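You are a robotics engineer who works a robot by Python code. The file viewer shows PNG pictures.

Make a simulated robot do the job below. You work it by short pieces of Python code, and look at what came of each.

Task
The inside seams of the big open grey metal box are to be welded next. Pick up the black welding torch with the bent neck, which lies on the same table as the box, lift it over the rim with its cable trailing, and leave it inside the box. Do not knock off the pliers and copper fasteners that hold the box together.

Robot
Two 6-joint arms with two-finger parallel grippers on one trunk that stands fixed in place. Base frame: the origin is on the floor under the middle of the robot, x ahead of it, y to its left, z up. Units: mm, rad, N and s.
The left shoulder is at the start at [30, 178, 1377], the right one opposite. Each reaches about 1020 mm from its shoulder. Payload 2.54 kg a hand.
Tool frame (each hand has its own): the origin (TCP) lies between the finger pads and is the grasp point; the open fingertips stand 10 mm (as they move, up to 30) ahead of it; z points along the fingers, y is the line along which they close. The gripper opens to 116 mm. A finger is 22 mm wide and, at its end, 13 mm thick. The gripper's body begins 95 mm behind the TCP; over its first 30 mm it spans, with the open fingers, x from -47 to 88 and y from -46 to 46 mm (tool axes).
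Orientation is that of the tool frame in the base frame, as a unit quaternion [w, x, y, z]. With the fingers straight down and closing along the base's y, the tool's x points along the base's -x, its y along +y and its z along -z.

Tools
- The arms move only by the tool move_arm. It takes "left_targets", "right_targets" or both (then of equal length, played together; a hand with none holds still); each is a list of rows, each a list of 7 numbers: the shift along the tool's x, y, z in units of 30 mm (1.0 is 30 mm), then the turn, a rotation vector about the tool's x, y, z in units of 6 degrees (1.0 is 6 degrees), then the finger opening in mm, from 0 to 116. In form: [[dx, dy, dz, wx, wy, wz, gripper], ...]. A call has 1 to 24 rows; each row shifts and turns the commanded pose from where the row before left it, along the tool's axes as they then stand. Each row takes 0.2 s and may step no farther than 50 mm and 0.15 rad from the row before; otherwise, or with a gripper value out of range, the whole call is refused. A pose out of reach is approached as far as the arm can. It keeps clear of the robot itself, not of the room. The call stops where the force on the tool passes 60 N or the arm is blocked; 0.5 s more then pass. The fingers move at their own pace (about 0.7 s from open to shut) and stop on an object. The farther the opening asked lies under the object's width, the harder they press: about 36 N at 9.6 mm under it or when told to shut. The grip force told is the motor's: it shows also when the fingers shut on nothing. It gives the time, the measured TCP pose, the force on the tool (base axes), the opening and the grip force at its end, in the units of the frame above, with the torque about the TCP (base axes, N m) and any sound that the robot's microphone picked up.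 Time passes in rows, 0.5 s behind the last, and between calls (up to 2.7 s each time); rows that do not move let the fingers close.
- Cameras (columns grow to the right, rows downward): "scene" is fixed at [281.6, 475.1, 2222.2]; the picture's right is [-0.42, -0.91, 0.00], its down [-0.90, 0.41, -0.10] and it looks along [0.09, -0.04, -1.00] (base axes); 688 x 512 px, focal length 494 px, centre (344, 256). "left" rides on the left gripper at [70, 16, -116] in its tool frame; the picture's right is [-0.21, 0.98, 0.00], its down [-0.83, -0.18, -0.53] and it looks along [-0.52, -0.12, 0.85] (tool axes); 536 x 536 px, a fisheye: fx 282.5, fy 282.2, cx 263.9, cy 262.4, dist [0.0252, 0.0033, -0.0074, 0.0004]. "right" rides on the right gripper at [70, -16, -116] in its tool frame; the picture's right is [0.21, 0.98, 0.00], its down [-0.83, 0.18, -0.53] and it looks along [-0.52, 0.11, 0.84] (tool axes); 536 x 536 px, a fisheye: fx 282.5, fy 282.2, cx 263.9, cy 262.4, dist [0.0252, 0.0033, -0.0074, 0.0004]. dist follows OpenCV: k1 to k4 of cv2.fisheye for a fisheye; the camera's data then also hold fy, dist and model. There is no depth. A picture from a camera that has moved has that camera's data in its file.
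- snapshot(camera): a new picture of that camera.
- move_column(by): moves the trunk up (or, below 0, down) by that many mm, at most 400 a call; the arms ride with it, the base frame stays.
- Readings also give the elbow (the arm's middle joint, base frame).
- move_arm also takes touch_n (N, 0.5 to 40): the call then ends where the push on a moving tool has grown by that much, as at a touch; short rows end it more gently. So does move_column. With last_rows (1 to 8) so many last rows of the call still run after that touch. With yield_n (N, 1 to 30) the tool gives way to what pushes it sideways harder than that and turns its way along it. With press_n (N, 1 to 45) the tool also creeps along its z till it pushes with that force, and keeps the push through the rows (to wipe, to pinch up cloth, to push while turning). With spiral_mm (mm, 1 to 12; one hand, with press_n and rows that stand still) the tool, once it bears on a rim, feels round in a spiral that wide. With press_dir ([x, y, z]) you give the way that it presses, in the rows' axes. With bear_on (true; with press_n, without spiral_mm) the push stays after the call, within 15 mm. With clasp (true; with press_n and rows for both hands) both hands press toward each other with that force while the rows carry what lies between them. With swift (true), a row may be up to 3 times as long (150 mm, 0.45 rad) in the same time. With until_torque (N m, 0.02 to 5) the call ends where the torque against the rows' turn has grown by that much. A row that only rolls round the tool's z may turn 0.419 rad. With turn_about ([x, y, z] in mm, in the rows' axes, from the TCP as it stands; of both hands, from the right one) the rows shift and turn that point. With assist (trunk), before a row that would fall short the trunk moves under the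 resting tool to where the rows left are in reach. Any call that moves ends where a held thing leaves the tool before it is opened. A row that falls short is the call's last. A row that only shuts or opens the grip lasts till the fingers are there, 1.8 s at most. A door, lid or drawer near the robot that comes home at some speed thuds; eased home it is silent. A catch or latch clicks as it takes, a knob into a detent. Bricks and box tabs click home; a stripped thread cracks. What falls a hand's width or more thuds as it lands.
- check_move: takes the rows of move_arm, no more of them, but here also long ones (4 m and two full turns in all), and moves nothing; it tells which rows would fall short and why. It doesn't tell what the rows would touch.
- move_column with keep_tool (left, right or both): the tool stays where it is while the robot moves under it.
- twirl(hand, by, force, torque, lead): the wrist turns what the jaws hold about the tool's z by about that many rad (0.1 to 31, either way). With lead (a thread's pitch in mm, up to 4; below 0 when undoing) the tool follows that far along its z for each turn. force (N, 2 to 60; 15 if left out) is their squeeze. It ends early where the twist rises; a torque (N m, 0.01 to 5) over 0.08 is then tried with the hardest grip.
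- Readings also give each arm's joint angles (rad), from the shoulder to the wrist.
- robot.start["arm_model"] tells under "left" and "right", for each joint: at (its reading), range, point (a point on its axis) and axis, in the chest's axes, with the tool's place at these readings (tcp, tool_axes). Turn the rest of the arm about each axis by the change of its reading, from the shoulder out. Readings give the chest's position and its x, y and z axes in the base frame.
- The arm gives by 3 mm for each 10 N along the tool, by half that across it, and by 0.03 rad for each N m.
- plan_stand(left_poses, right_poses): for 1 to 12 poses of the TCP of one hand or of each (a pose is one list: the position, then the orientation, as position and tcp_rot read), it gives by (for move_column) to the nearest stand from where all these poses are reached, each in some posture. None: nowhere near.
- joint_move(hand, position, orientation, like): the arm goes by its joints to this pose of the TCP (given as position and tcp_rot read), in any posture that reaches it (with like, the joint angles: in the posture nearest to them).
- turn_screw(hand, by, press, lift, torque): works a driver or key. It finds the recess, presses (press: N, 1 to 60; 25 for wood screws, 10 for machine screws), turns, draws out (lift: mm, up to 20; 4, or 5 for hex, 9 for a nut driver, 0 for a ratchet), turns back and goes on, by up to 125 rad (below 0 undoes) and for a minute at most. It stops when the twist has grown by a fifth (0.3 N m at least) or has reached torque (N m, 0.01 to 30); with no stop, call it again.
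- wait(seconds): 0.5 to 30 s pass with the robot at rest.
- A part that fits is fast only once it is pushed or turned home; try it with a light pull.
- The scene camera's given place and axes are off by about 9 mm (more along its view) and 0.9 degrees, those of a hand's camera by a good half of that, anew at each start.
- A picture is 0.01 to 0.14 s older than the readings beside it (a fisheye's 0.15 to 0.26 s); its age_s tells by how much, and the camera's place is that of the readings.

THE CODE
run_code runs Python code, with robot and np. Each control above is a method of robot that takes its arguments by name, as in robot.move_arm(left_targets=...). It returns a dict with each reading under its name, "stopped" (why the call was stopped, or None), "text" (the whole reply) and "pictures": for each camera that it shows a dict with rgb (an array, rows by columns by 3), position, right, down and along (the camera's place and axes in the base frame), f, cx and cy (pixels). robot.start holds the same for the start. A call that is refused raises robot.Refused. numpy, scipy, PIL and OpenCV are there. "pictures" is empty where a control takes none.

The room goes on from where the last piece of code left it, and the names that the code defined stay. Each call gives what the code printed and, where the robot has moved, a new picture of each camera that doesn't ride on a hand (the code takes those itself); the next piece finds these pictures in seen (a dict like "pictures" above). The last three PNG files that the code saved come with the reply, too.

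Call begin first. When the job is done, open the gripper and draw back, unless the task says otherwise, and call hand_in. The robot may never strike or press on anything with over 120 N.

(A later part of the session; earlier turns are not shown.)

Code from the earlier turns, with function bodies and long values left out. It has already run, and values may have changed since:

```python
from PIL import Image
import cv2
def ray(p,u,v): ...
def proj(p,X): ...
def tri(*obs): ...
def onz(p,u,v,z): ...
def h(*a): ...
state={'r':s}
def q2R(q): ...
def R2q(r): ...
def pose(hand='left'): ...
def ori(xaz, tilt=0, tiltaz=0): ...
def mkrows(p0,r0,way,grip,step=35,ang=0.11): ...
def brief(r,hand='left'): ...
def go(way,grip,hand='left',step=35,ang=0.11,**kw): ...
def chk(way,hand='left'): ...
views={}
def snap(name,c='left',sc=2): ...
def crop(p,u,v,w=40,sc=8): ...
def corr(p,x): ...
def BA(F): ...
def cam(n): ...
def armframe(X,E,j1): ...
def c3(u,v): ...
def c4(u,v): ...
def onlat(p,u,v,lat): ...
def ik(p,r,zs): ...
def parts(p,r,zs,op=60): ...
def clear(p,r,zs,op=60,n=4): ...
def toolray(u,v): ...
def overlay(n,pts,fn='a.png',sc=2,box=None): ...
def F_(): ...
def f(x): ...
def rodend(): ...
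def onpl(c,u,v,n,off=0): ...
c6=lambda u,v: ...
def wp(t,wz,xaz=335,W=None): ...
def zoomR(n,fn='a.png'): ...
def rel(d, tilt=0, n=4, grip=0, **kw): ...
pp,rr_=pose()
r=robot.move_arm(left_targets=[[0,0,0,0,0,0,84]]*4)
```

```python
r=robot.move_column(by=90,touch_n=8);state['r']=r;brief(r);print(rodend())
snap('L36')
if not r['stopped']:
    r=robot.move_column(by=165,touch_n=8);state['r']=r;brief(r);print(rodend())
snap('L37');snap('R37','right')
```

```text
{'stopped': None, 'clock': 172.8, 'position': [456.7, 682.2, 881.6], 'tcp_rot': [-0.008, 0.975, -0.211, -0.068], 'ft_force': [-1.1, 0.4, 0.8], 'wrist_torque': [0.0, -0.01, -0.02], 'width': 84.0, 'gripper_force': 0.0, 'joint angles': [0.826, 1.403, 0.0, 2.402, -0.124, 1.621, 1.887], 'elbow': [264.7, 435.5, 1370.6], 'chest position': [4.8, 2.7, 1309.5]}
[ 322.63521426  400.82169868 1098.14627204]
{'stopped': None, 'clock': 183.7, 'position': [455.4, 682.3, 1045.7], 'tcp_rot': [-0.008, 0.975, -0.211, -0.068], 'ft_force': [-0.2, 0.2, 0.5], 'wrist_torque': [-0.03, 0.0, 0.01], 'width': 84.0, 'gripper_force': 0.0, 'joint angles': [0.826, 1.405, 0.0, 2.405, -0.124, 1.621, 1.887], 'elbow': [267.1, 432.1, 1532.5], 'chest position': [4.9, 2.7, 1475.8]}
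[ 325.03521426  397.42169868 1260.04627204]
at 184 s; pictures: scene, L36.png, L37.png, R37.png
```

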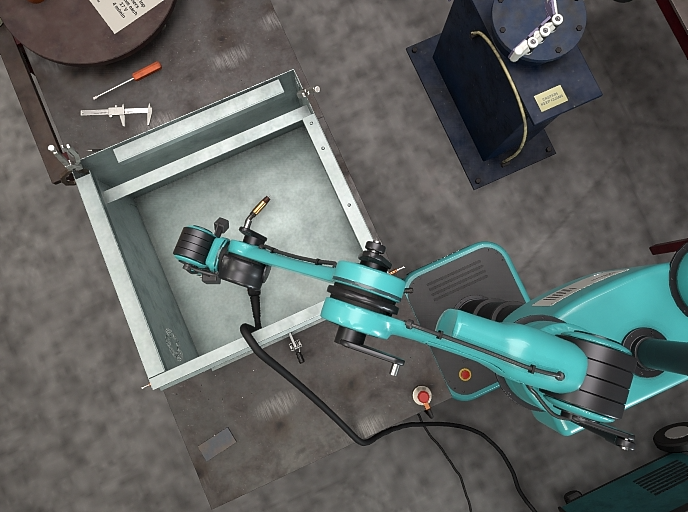

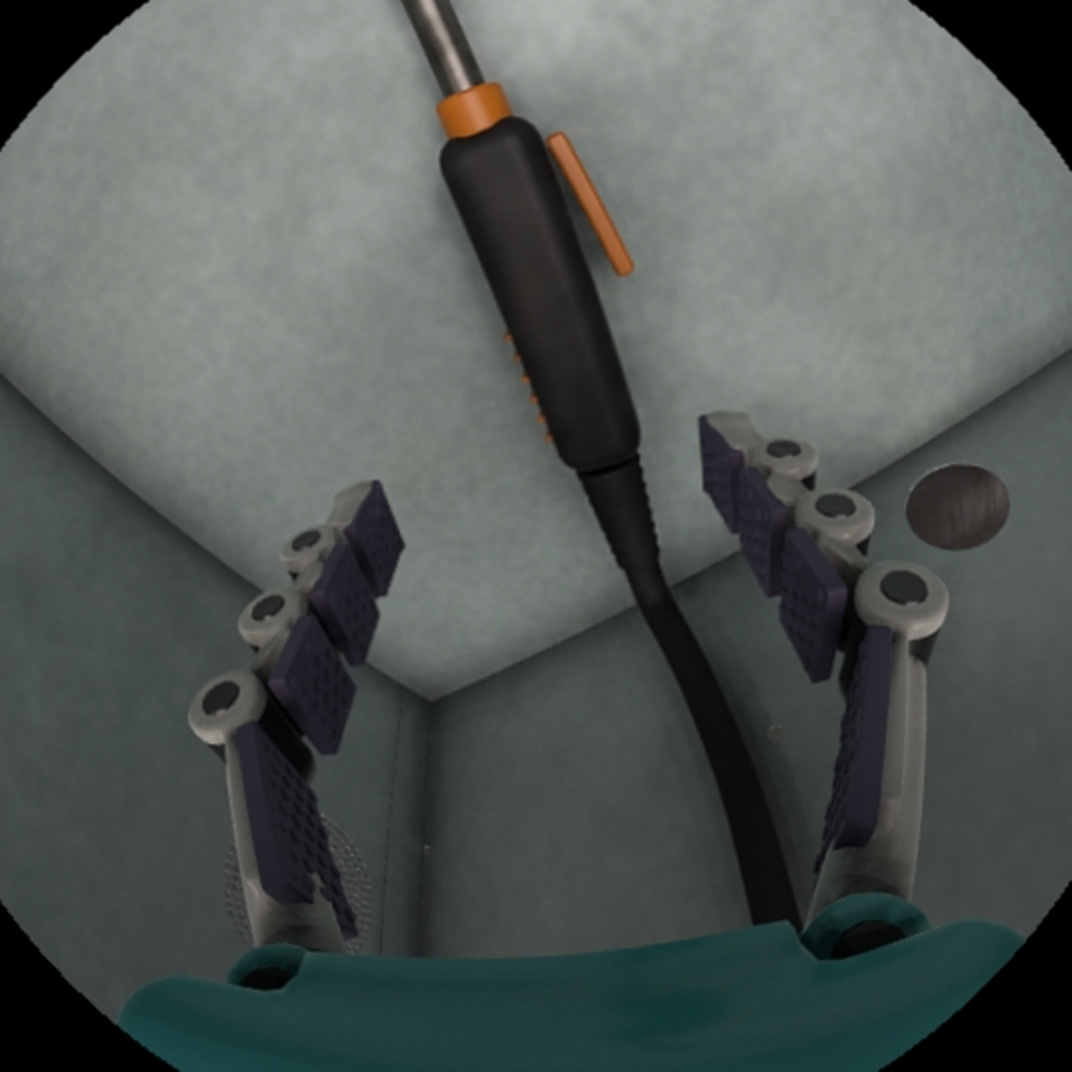

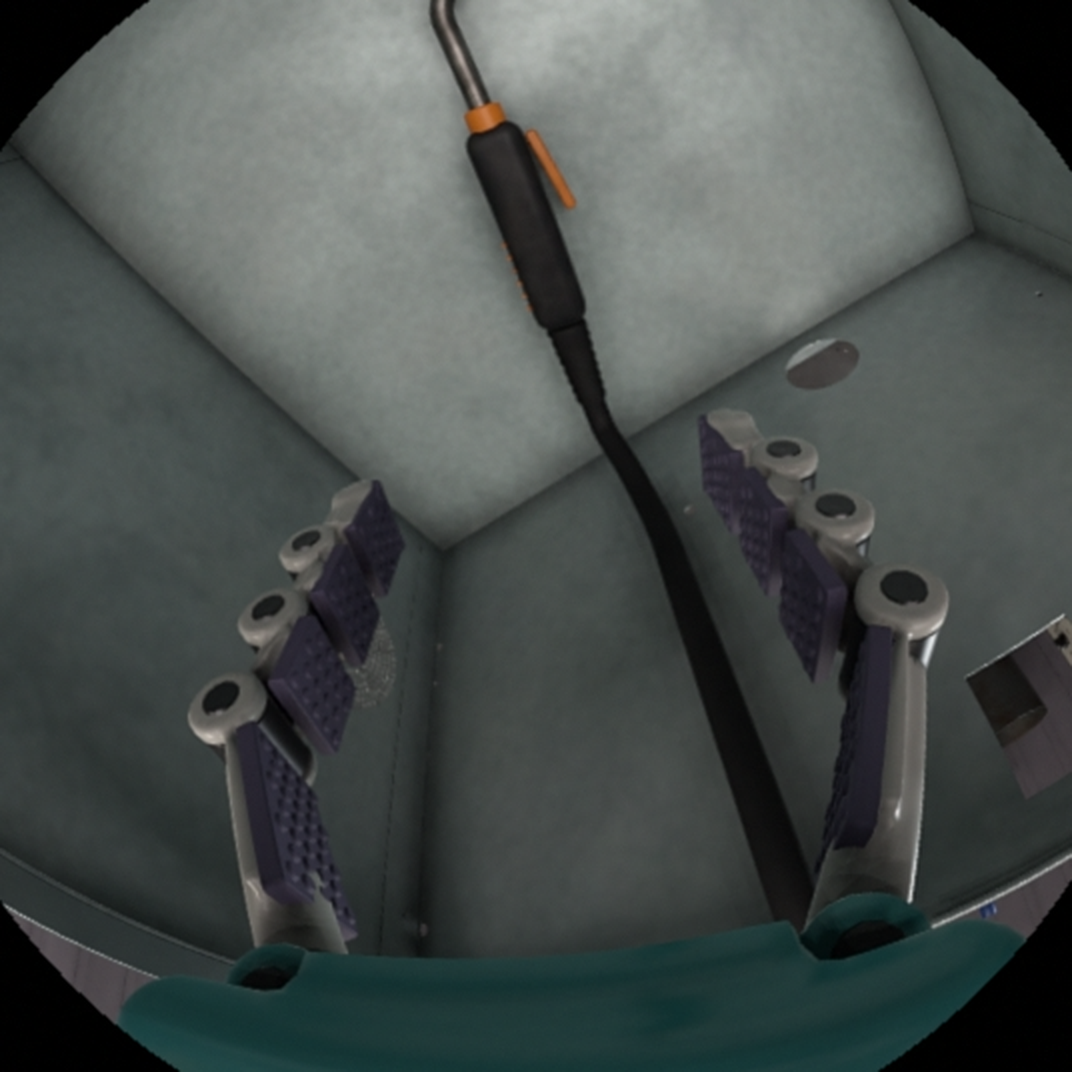

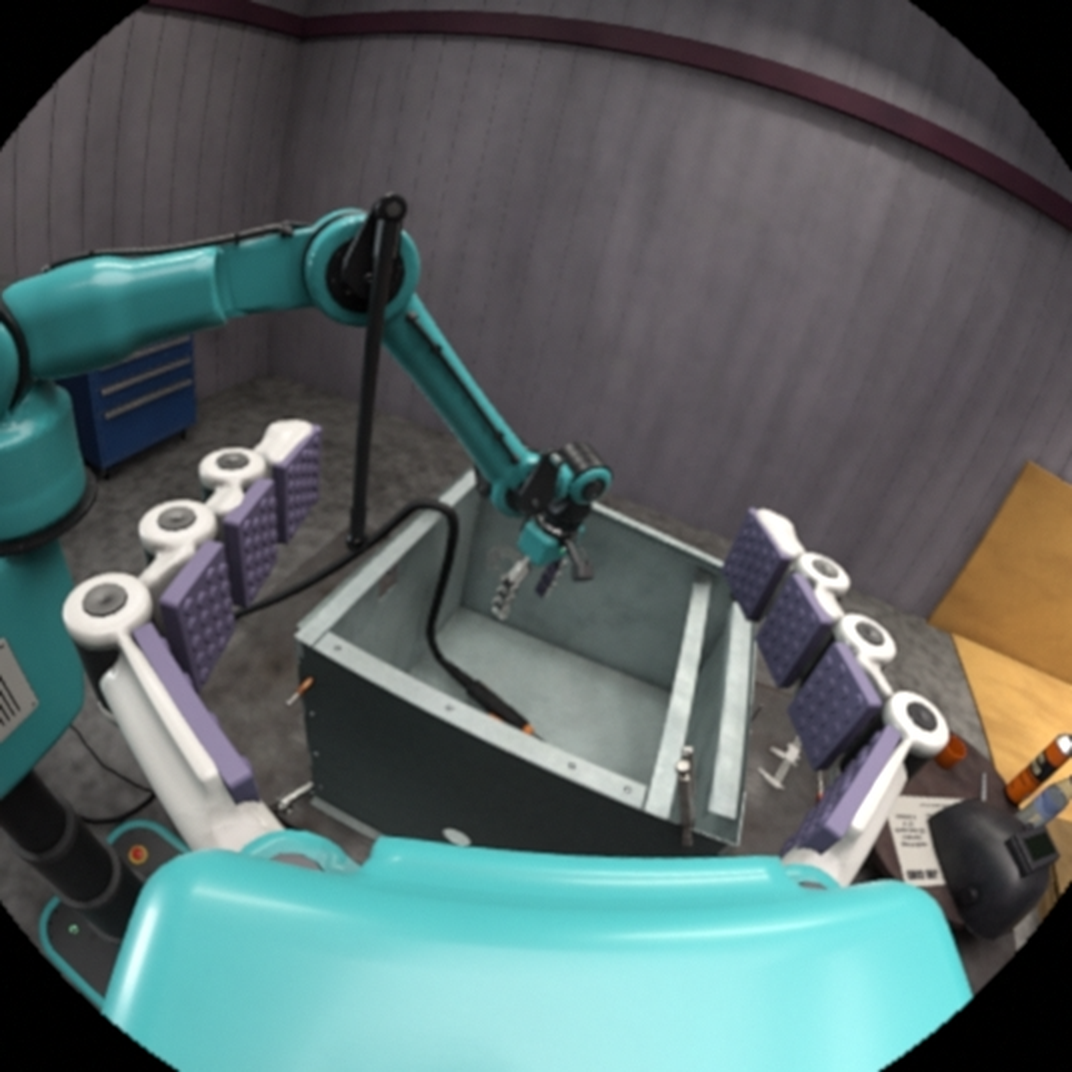

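```python
views['S37']=seen['scene']
def strip(items,fn,sc=6):
    ims=[Image.fromarray(views[n]['rgb']).crop(b).resize(((b[2]-b[0])*sc,(b[3]-b[1])*sc),Image.BICUBIC) for n,b in items]
    W=sum(i.width for i in ims);H=max(i.height for i in ims);o=Image.new('RGB',(W,H));x=0
    for i in ims:o.paste(i,(x,0));x+=i.width
    o.save(fn)
strip([(n,(280,60,335,115)) for n in ['S0','S21','S23','S37']],'a.png',7)
strip([(n,(320,360,385,435)) for n in ['R13','R21','R37']],'b.png',7)
strip([(n,(35,130,100,195)) for n in ['S0','S37']]+[(n,(370,255,425,305)) for n in ['S0','S37']],'c.png',6)
```

```text
at 184 s; pictures: a.png, b.png, c.png
```

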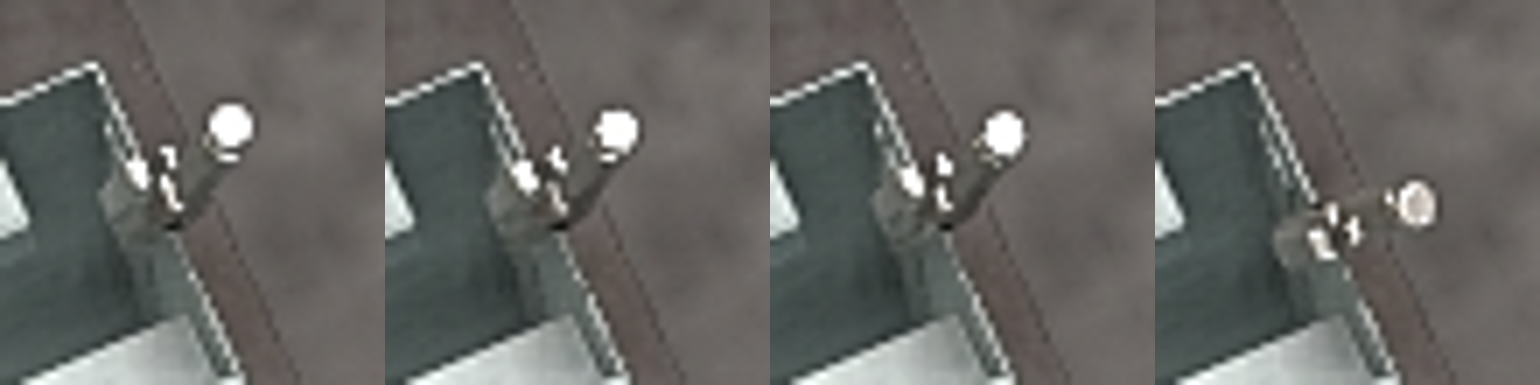

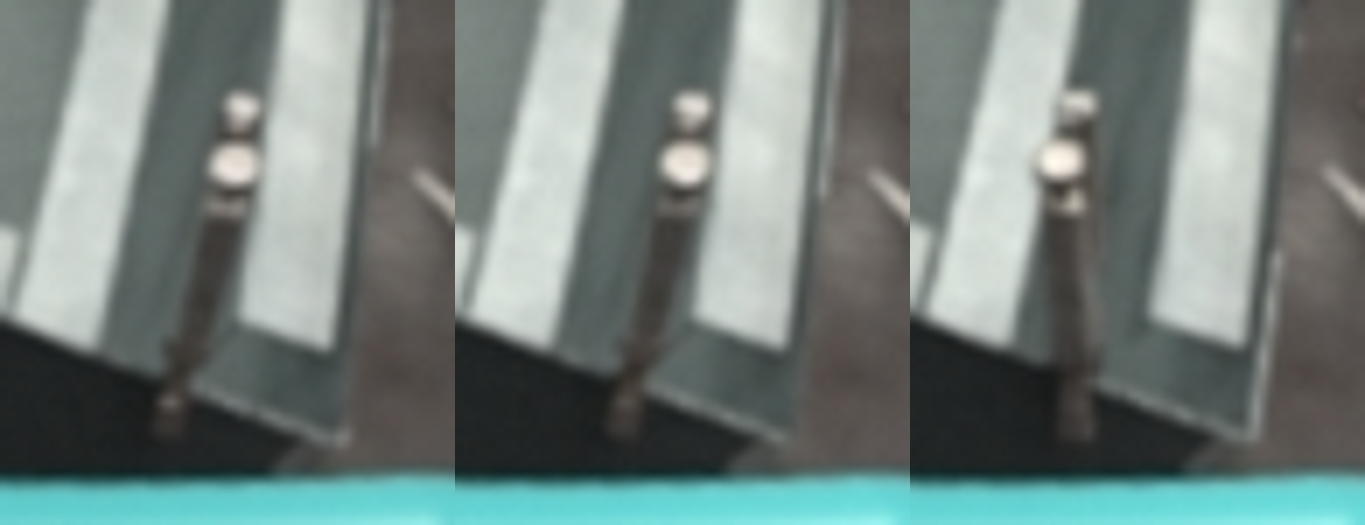

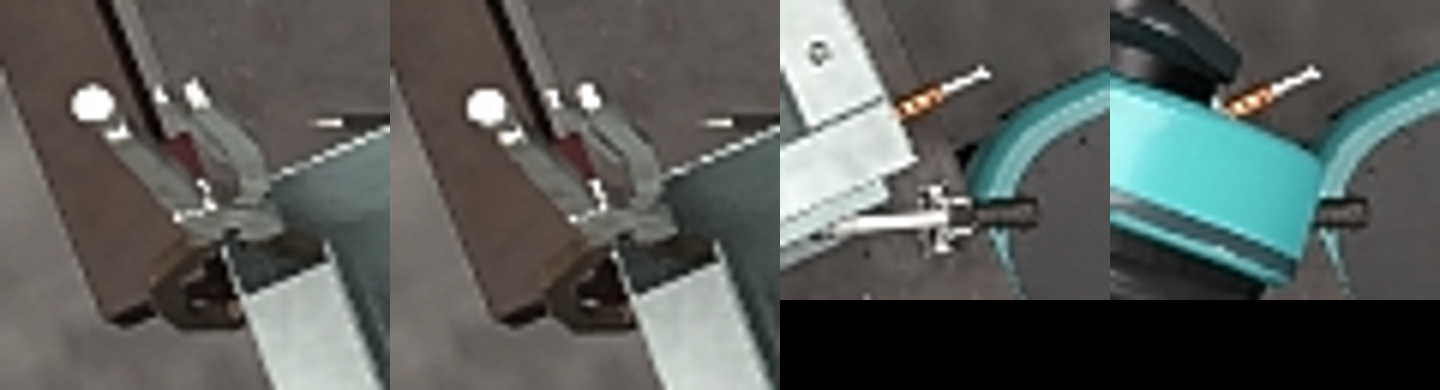

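```python
way=[((470,672,1150),ori(335)),((470,672,1380),ori(335))]
r=go(way,116,step=25)
snap('L38');snap('R38','right');snap('S38','scene')
pp=tri((cam('L36'),*h(476,110)),(cam('L37'),*h(485,117)),(cam('L35'),*h(454,98)),(cam('R37'),*h(528,731)));print('collar',pp)
print('rear',tri((cam('L36'),*h(608,464)),(cam('L37'),*h(566,325)),(cam('L35'),*h(655,643))))
strip([(n,(280,60,335,115)) for n in ['S0','S37','S38']],'a.png',7)
```

```text
{'stopped': None, 'clock': 187.3, 'position': [471.2, 673.7, 1383.3], 'tcp_rot': [0.001, 0.976, -0.216, -0.002], 'ft_force': [0.8, 0.2, -0.1], 'wrist_torque': [0.03, -0.04, -0.03], 'width': 116.0, 'gripper_force': 0.1, 'joint angles': [0.845, 0.771, 0.0, 1.874, -0.002, 1.571, 1.862], 'elbow': [193.3, 363.0, 1732.1], "left joints allow a turn about the tool's z of": [4.887, -1.047], 'chest position': [4.7, 2.4, 1475.8]}
  > left joints allow a turn about the tool's z of: [4.887, -1.047]
collar (array([539.8, 643.3, 769.3]), [1.6, 1.0, 1.1, 3.5])
rear (array([402.7, 682.5, 793.3]), [0.3, 0.3, 0.3])
at 187 s; pictures: scene, R38.png, S38.png, a.png
```

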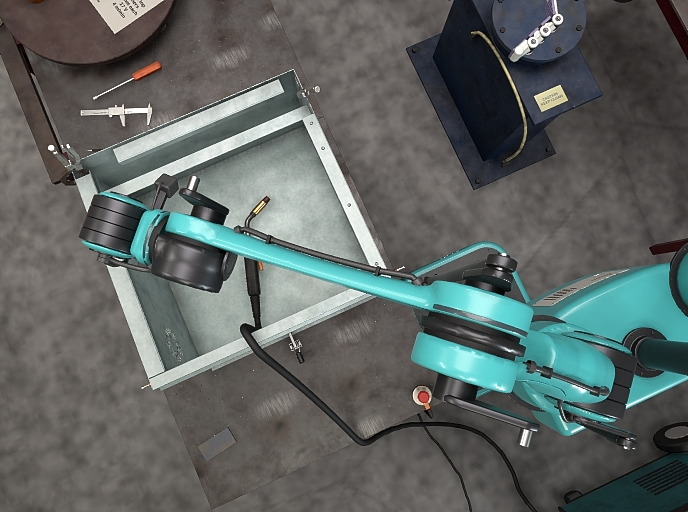

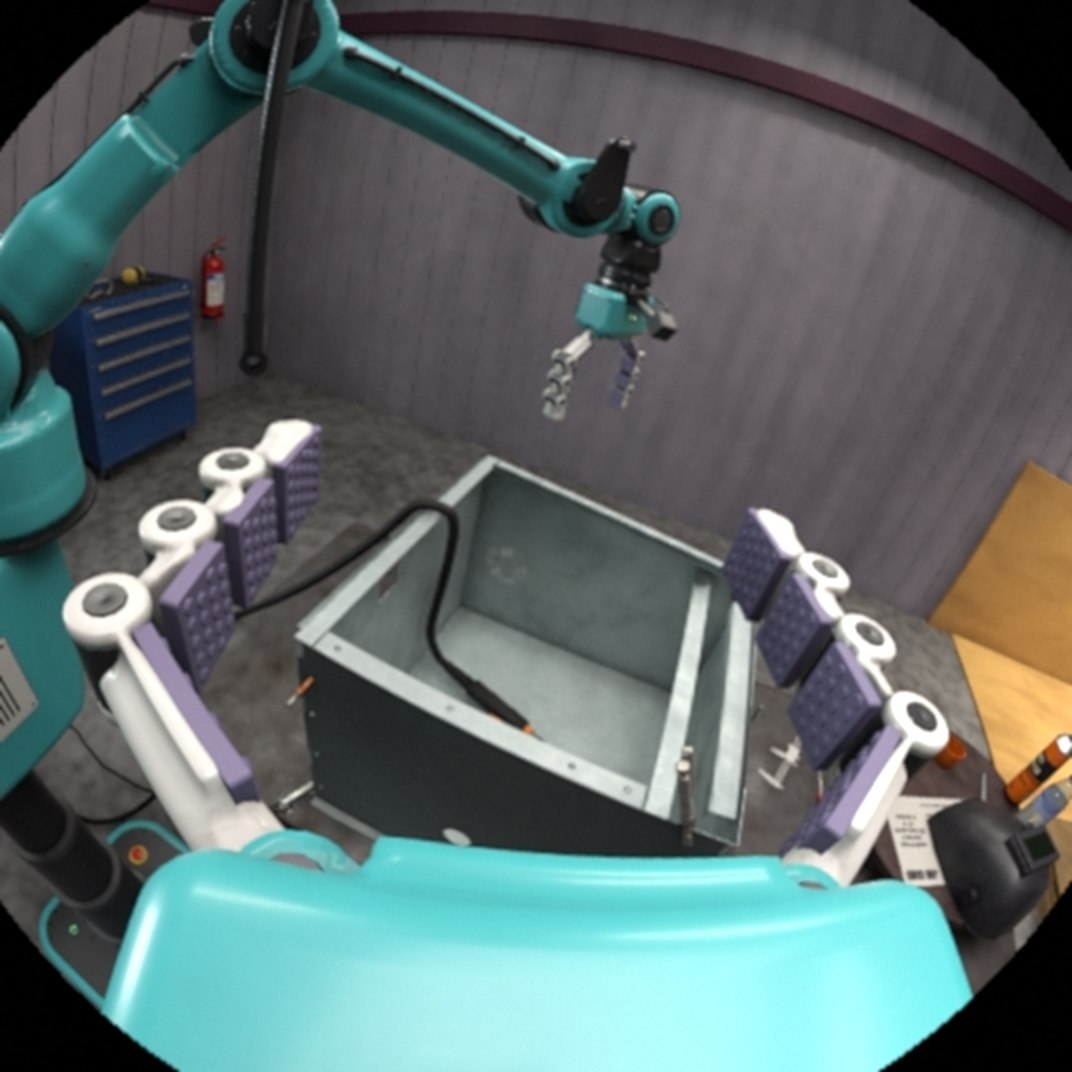

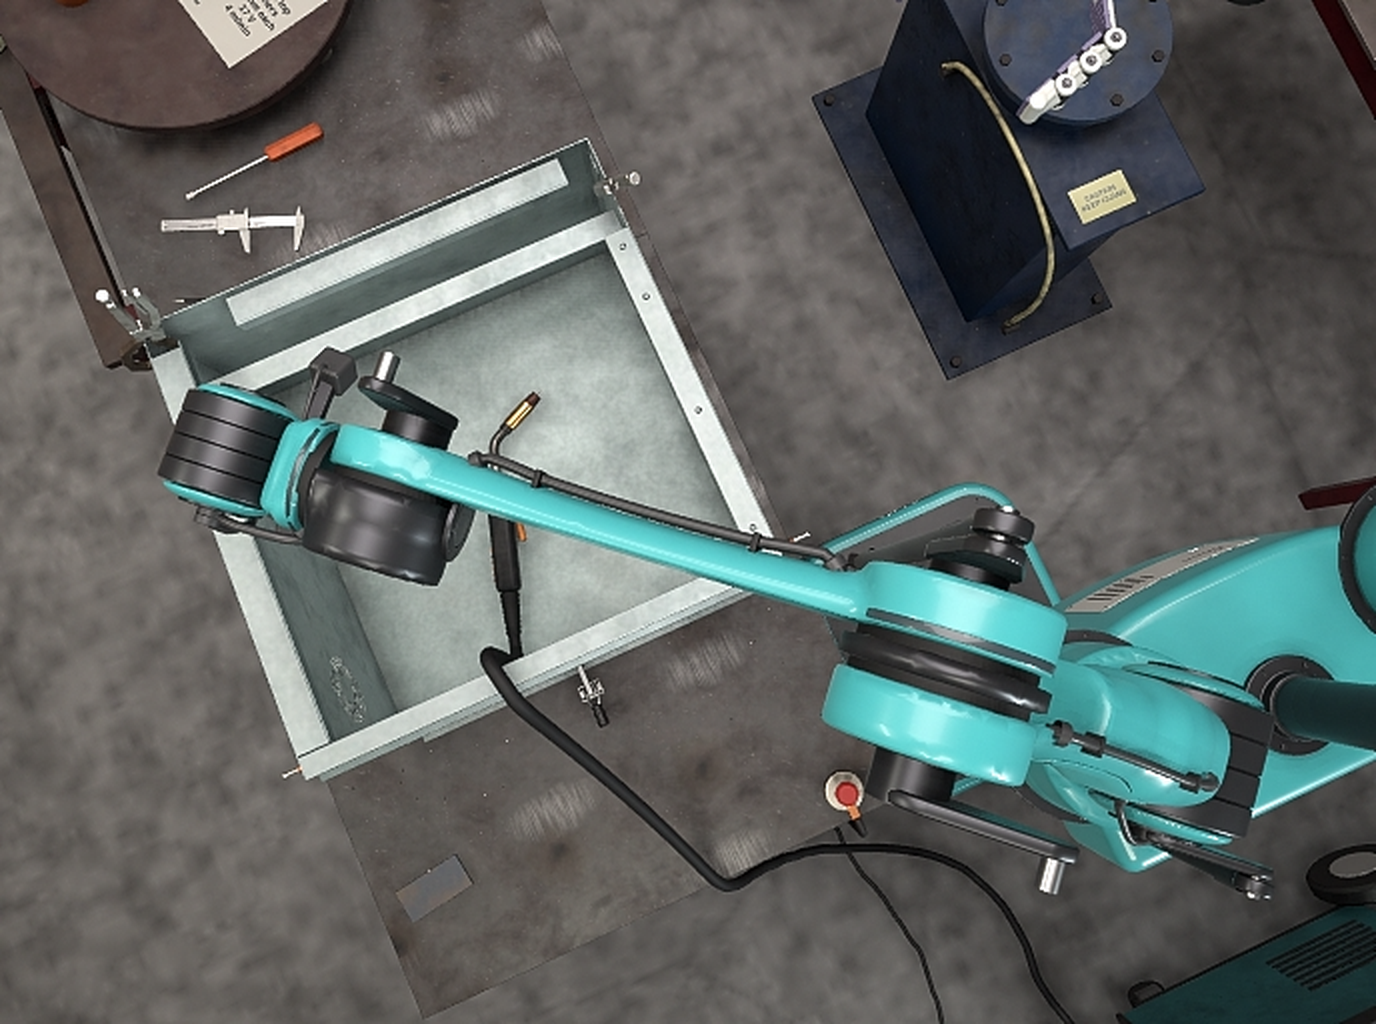

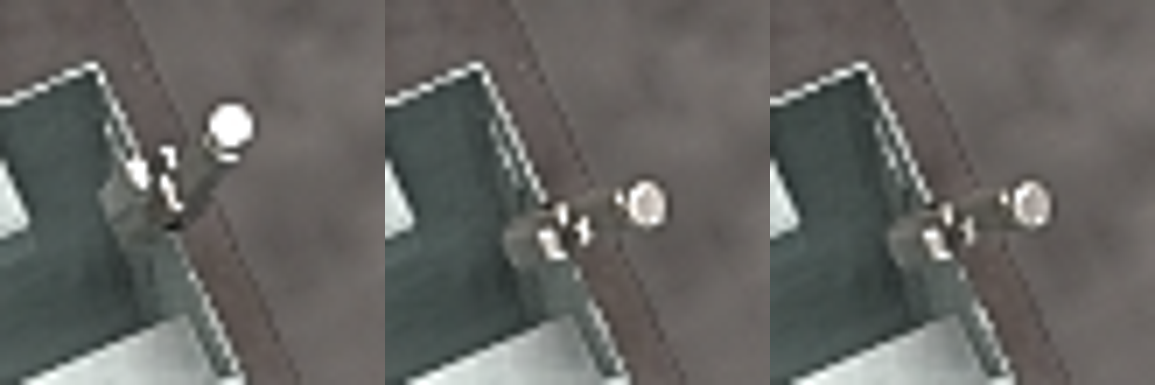

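```python
r=go([((200,620,1440),ori(270)),((40,560,1450),ori(200))],116,step=30)
snap('S39','scene')
r=robot.wait(seconds=5);state['r']=r;brief(r)
snap('L40');snap('S40','scene')
d=np.abs(cv2.GaussianBlur(views['S39']['rgb'].astype(float),(5,5),0)-cv2.GaussianBlur(views['S40']['rgb'].astype(float),(5,5),0)).max(2);print('max change',d[60:470,40:440].max())
strip([(n,(280,60,335,115)) for n in ['S38','S40']]+[(n,(130,360,185,415)) for n in ['S0','S40']],'a.png',7)
```

```text
{'stopped': None, 'clock': 192.5, 'position': [39.2, 559.3, 1444.2], 'tcp_rot': [0.002, -0.172, 0.985, 0.0], 'ft_force': [-0.2, -0.8, -0.6], 'wrist_torque': [0.0, -0.01, 0.02], 'width': 116.0, 'gripper_force': 0.1, 'joint angles': [1.559, -0.047, 0.0, 2.005, 0.007, 1.571, -1.213], 'elbow': [28.2, 164.9, 1827.6], "left joints allow a turn about the tool's z of": [1.745, -4.189], 'chest position': [3.0, 1.1, 1477.0]}
  > left joints allow a turn about the tool's z of: [1.745, -4.189]
{'stopped': None, 'clock': 197.5, 'position': [39.5, 559.3, 1444.1], 'tcp_rot': [0.001, -0.173, 0.985, 0.0], 'ft_force': [1.5, 0.1, -0.5], 'mean force': [-0.07, 0.05, -0.14], 'wrist_torque': [0.02, -0.02, -0.03], 'width': 116.0, 'gripper_force': 0.1, 'joint angles': [1.557, -0.047, 0.0, 2.005, 0.005, 1.571, -1.21], 'elbow': [28.2, 164.9, 1827.6], 'chest position': [3.3, 1.1, 1477.0]}
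max change 47.1484375
at 197 s; pictures: scene, L40.png, S40.png, a.png
```

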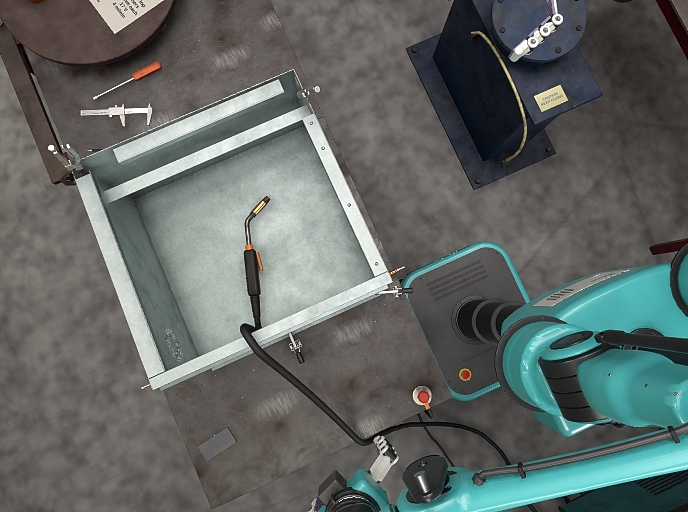

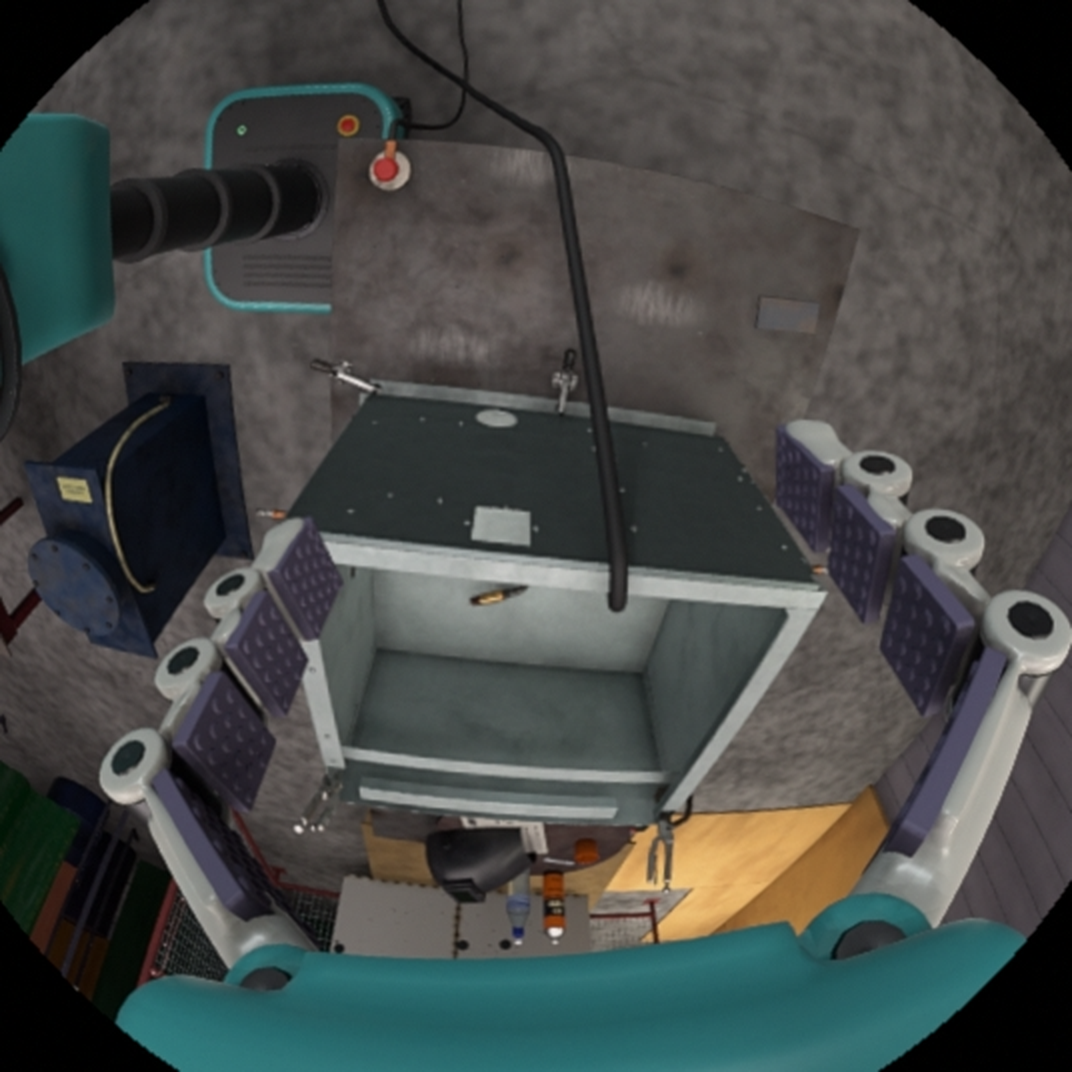

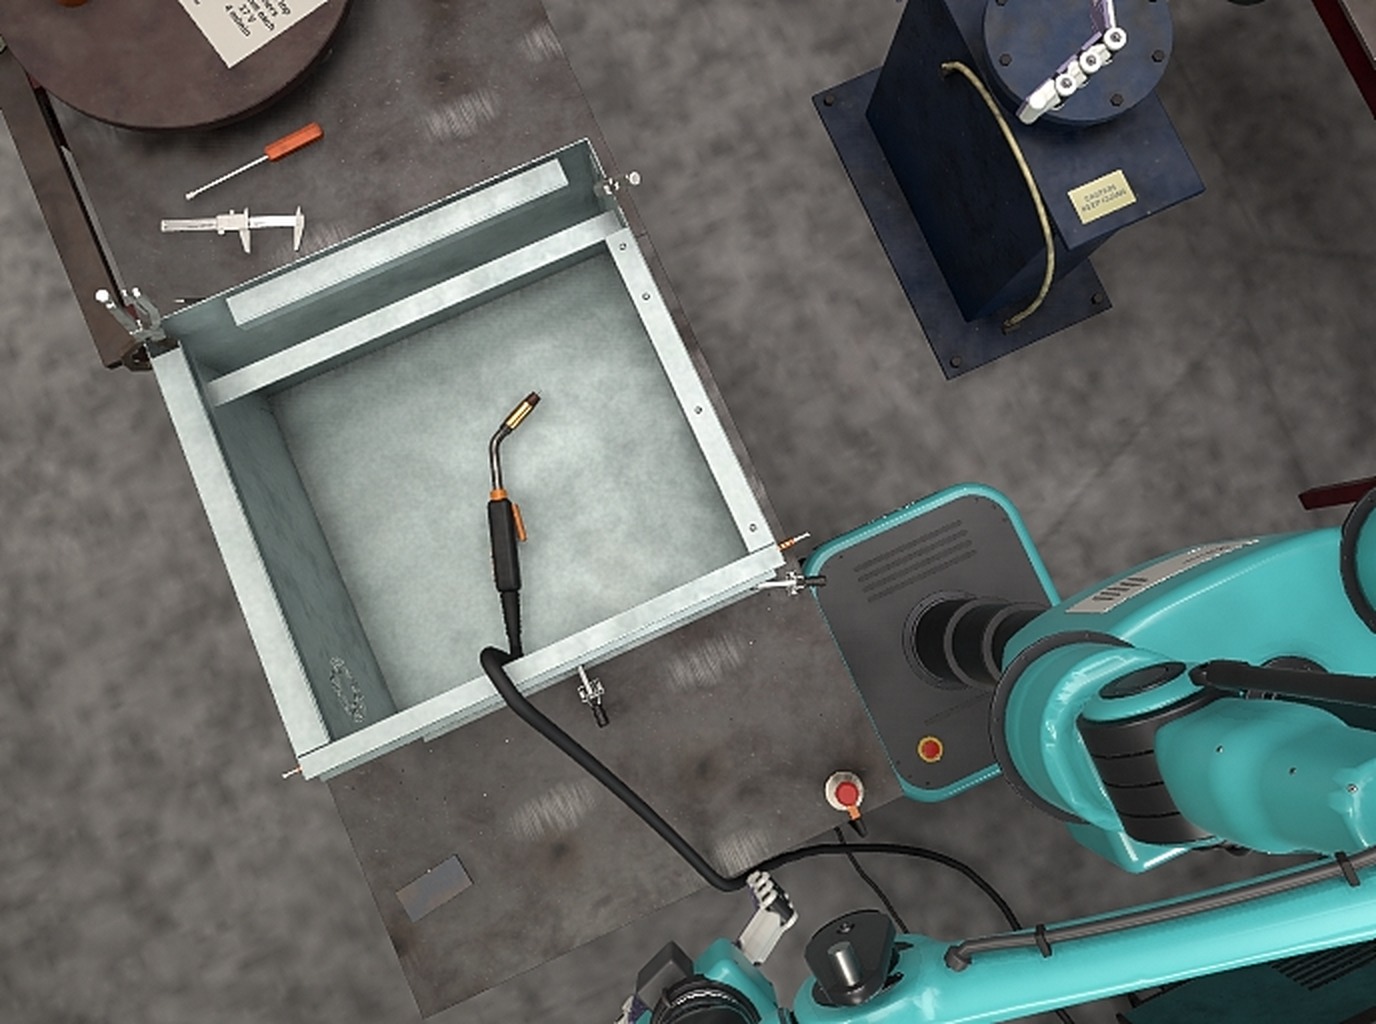

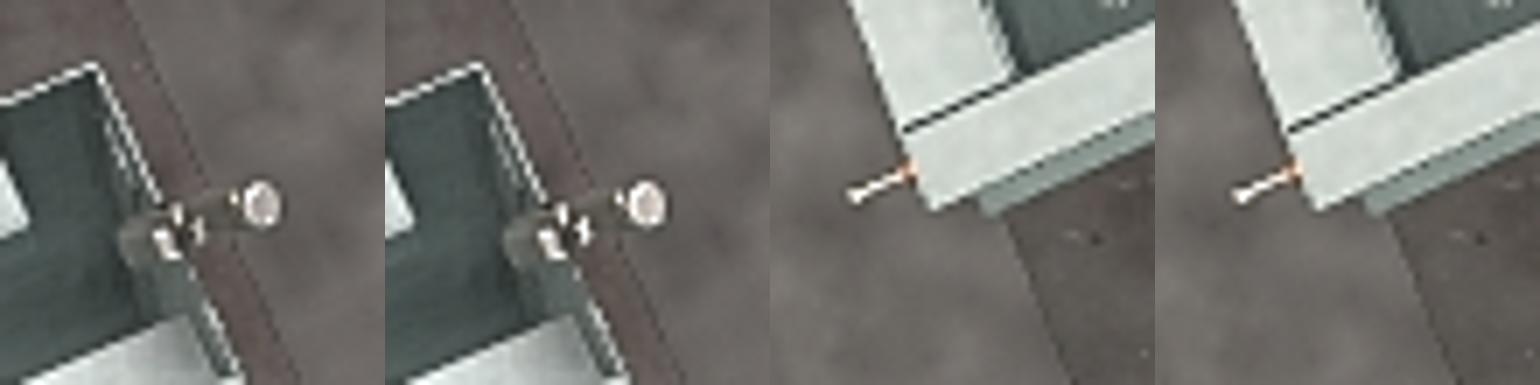

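```python
ys,xs=np.where(d[60:470,40:440]>15);print(sorted(set(zip(((xs+40)//20*20).tolist(),((ys+60)//20*20).tolist()))))
print('torch area',d[185:360,230:285].max(),'pliers',d[70:110,290:330].max(),d[135:180,40:90].max())
```

```text
[(60, 160), (200, 360), (220, 340), (220, 360), (240, 340), (240, 360), (260, 340), (260, 360), (280, 320), (280, 340), (300, 320), (320, 300), (320, 320), (340, 300), (340, 320), (360, 280), (360, 300), (360, 420), (360, 440), (360, 460), (380, 280), (380, 420), (380, 440), (380, 460), (400, 380), (400, 440), (400, 460), (420, 380), (420, 440), (420, 460)]
torch area 17.55078125 pliers 11.41015625 17.5234375
at 197 s; pictures: none, as the robot has not moved
```

```python
strip([(n,(190,270,420,400)) for n in ['S39','S40']],'a.png',3)
Image.fromarray(np.clip(d*5,0,255).astype(np.uint8)).resize((1376,1024)).save('b.png')
```

```text
at 197 s; pictures: a.png, b.png
```

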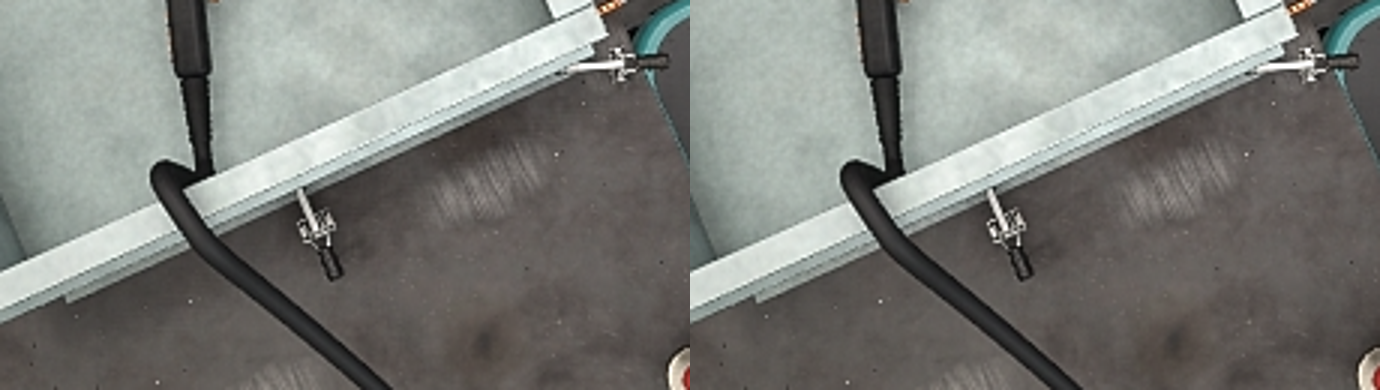

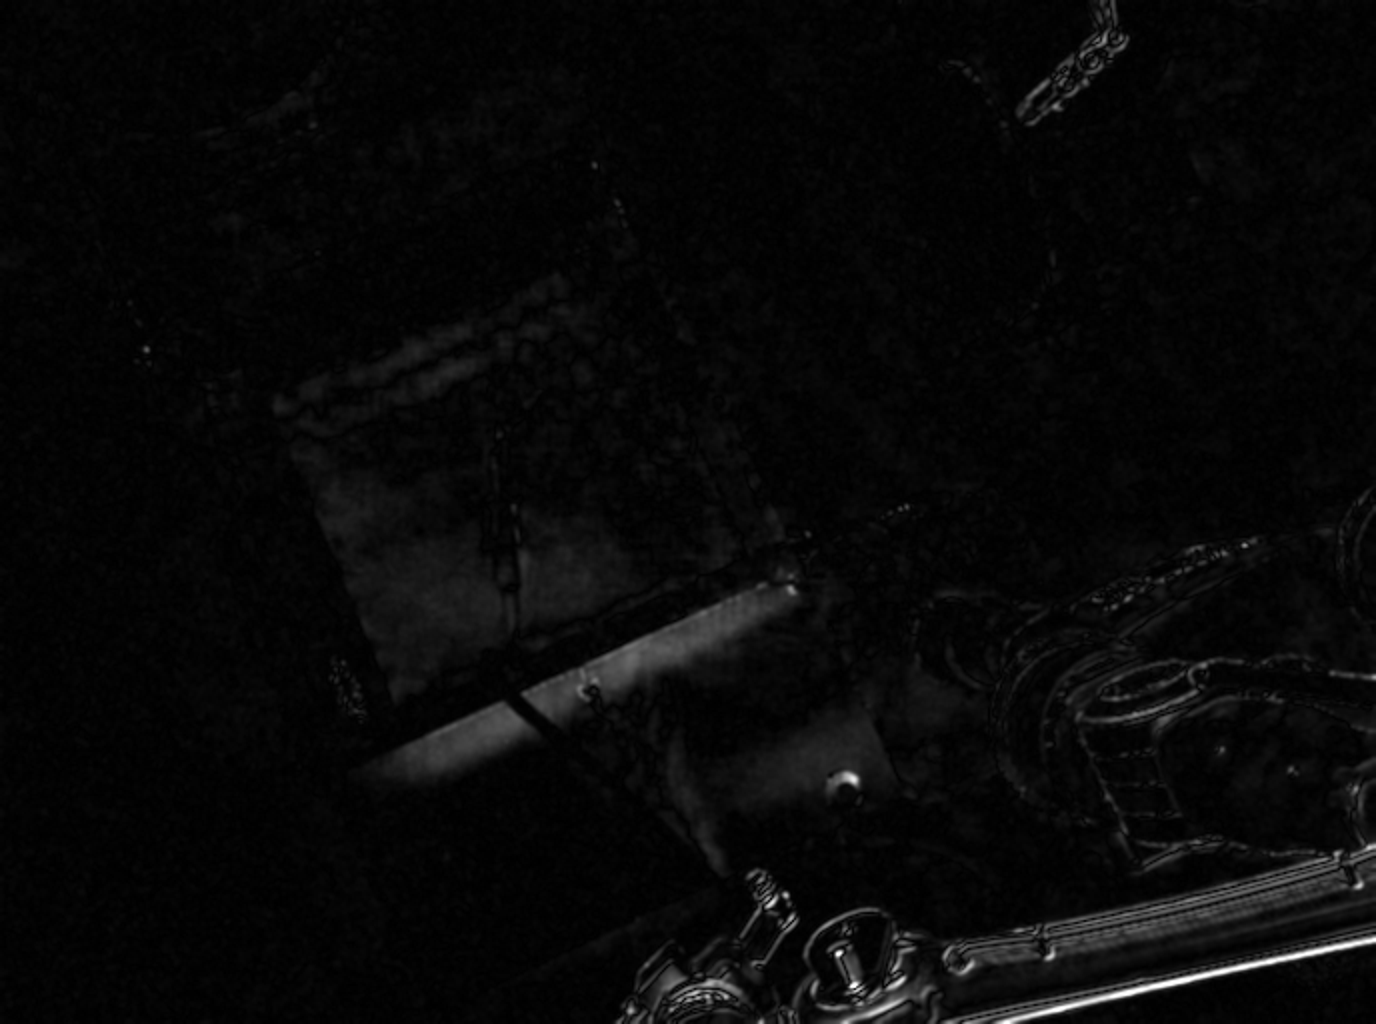

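Request:
hand_in()

```text
Handed in.
```

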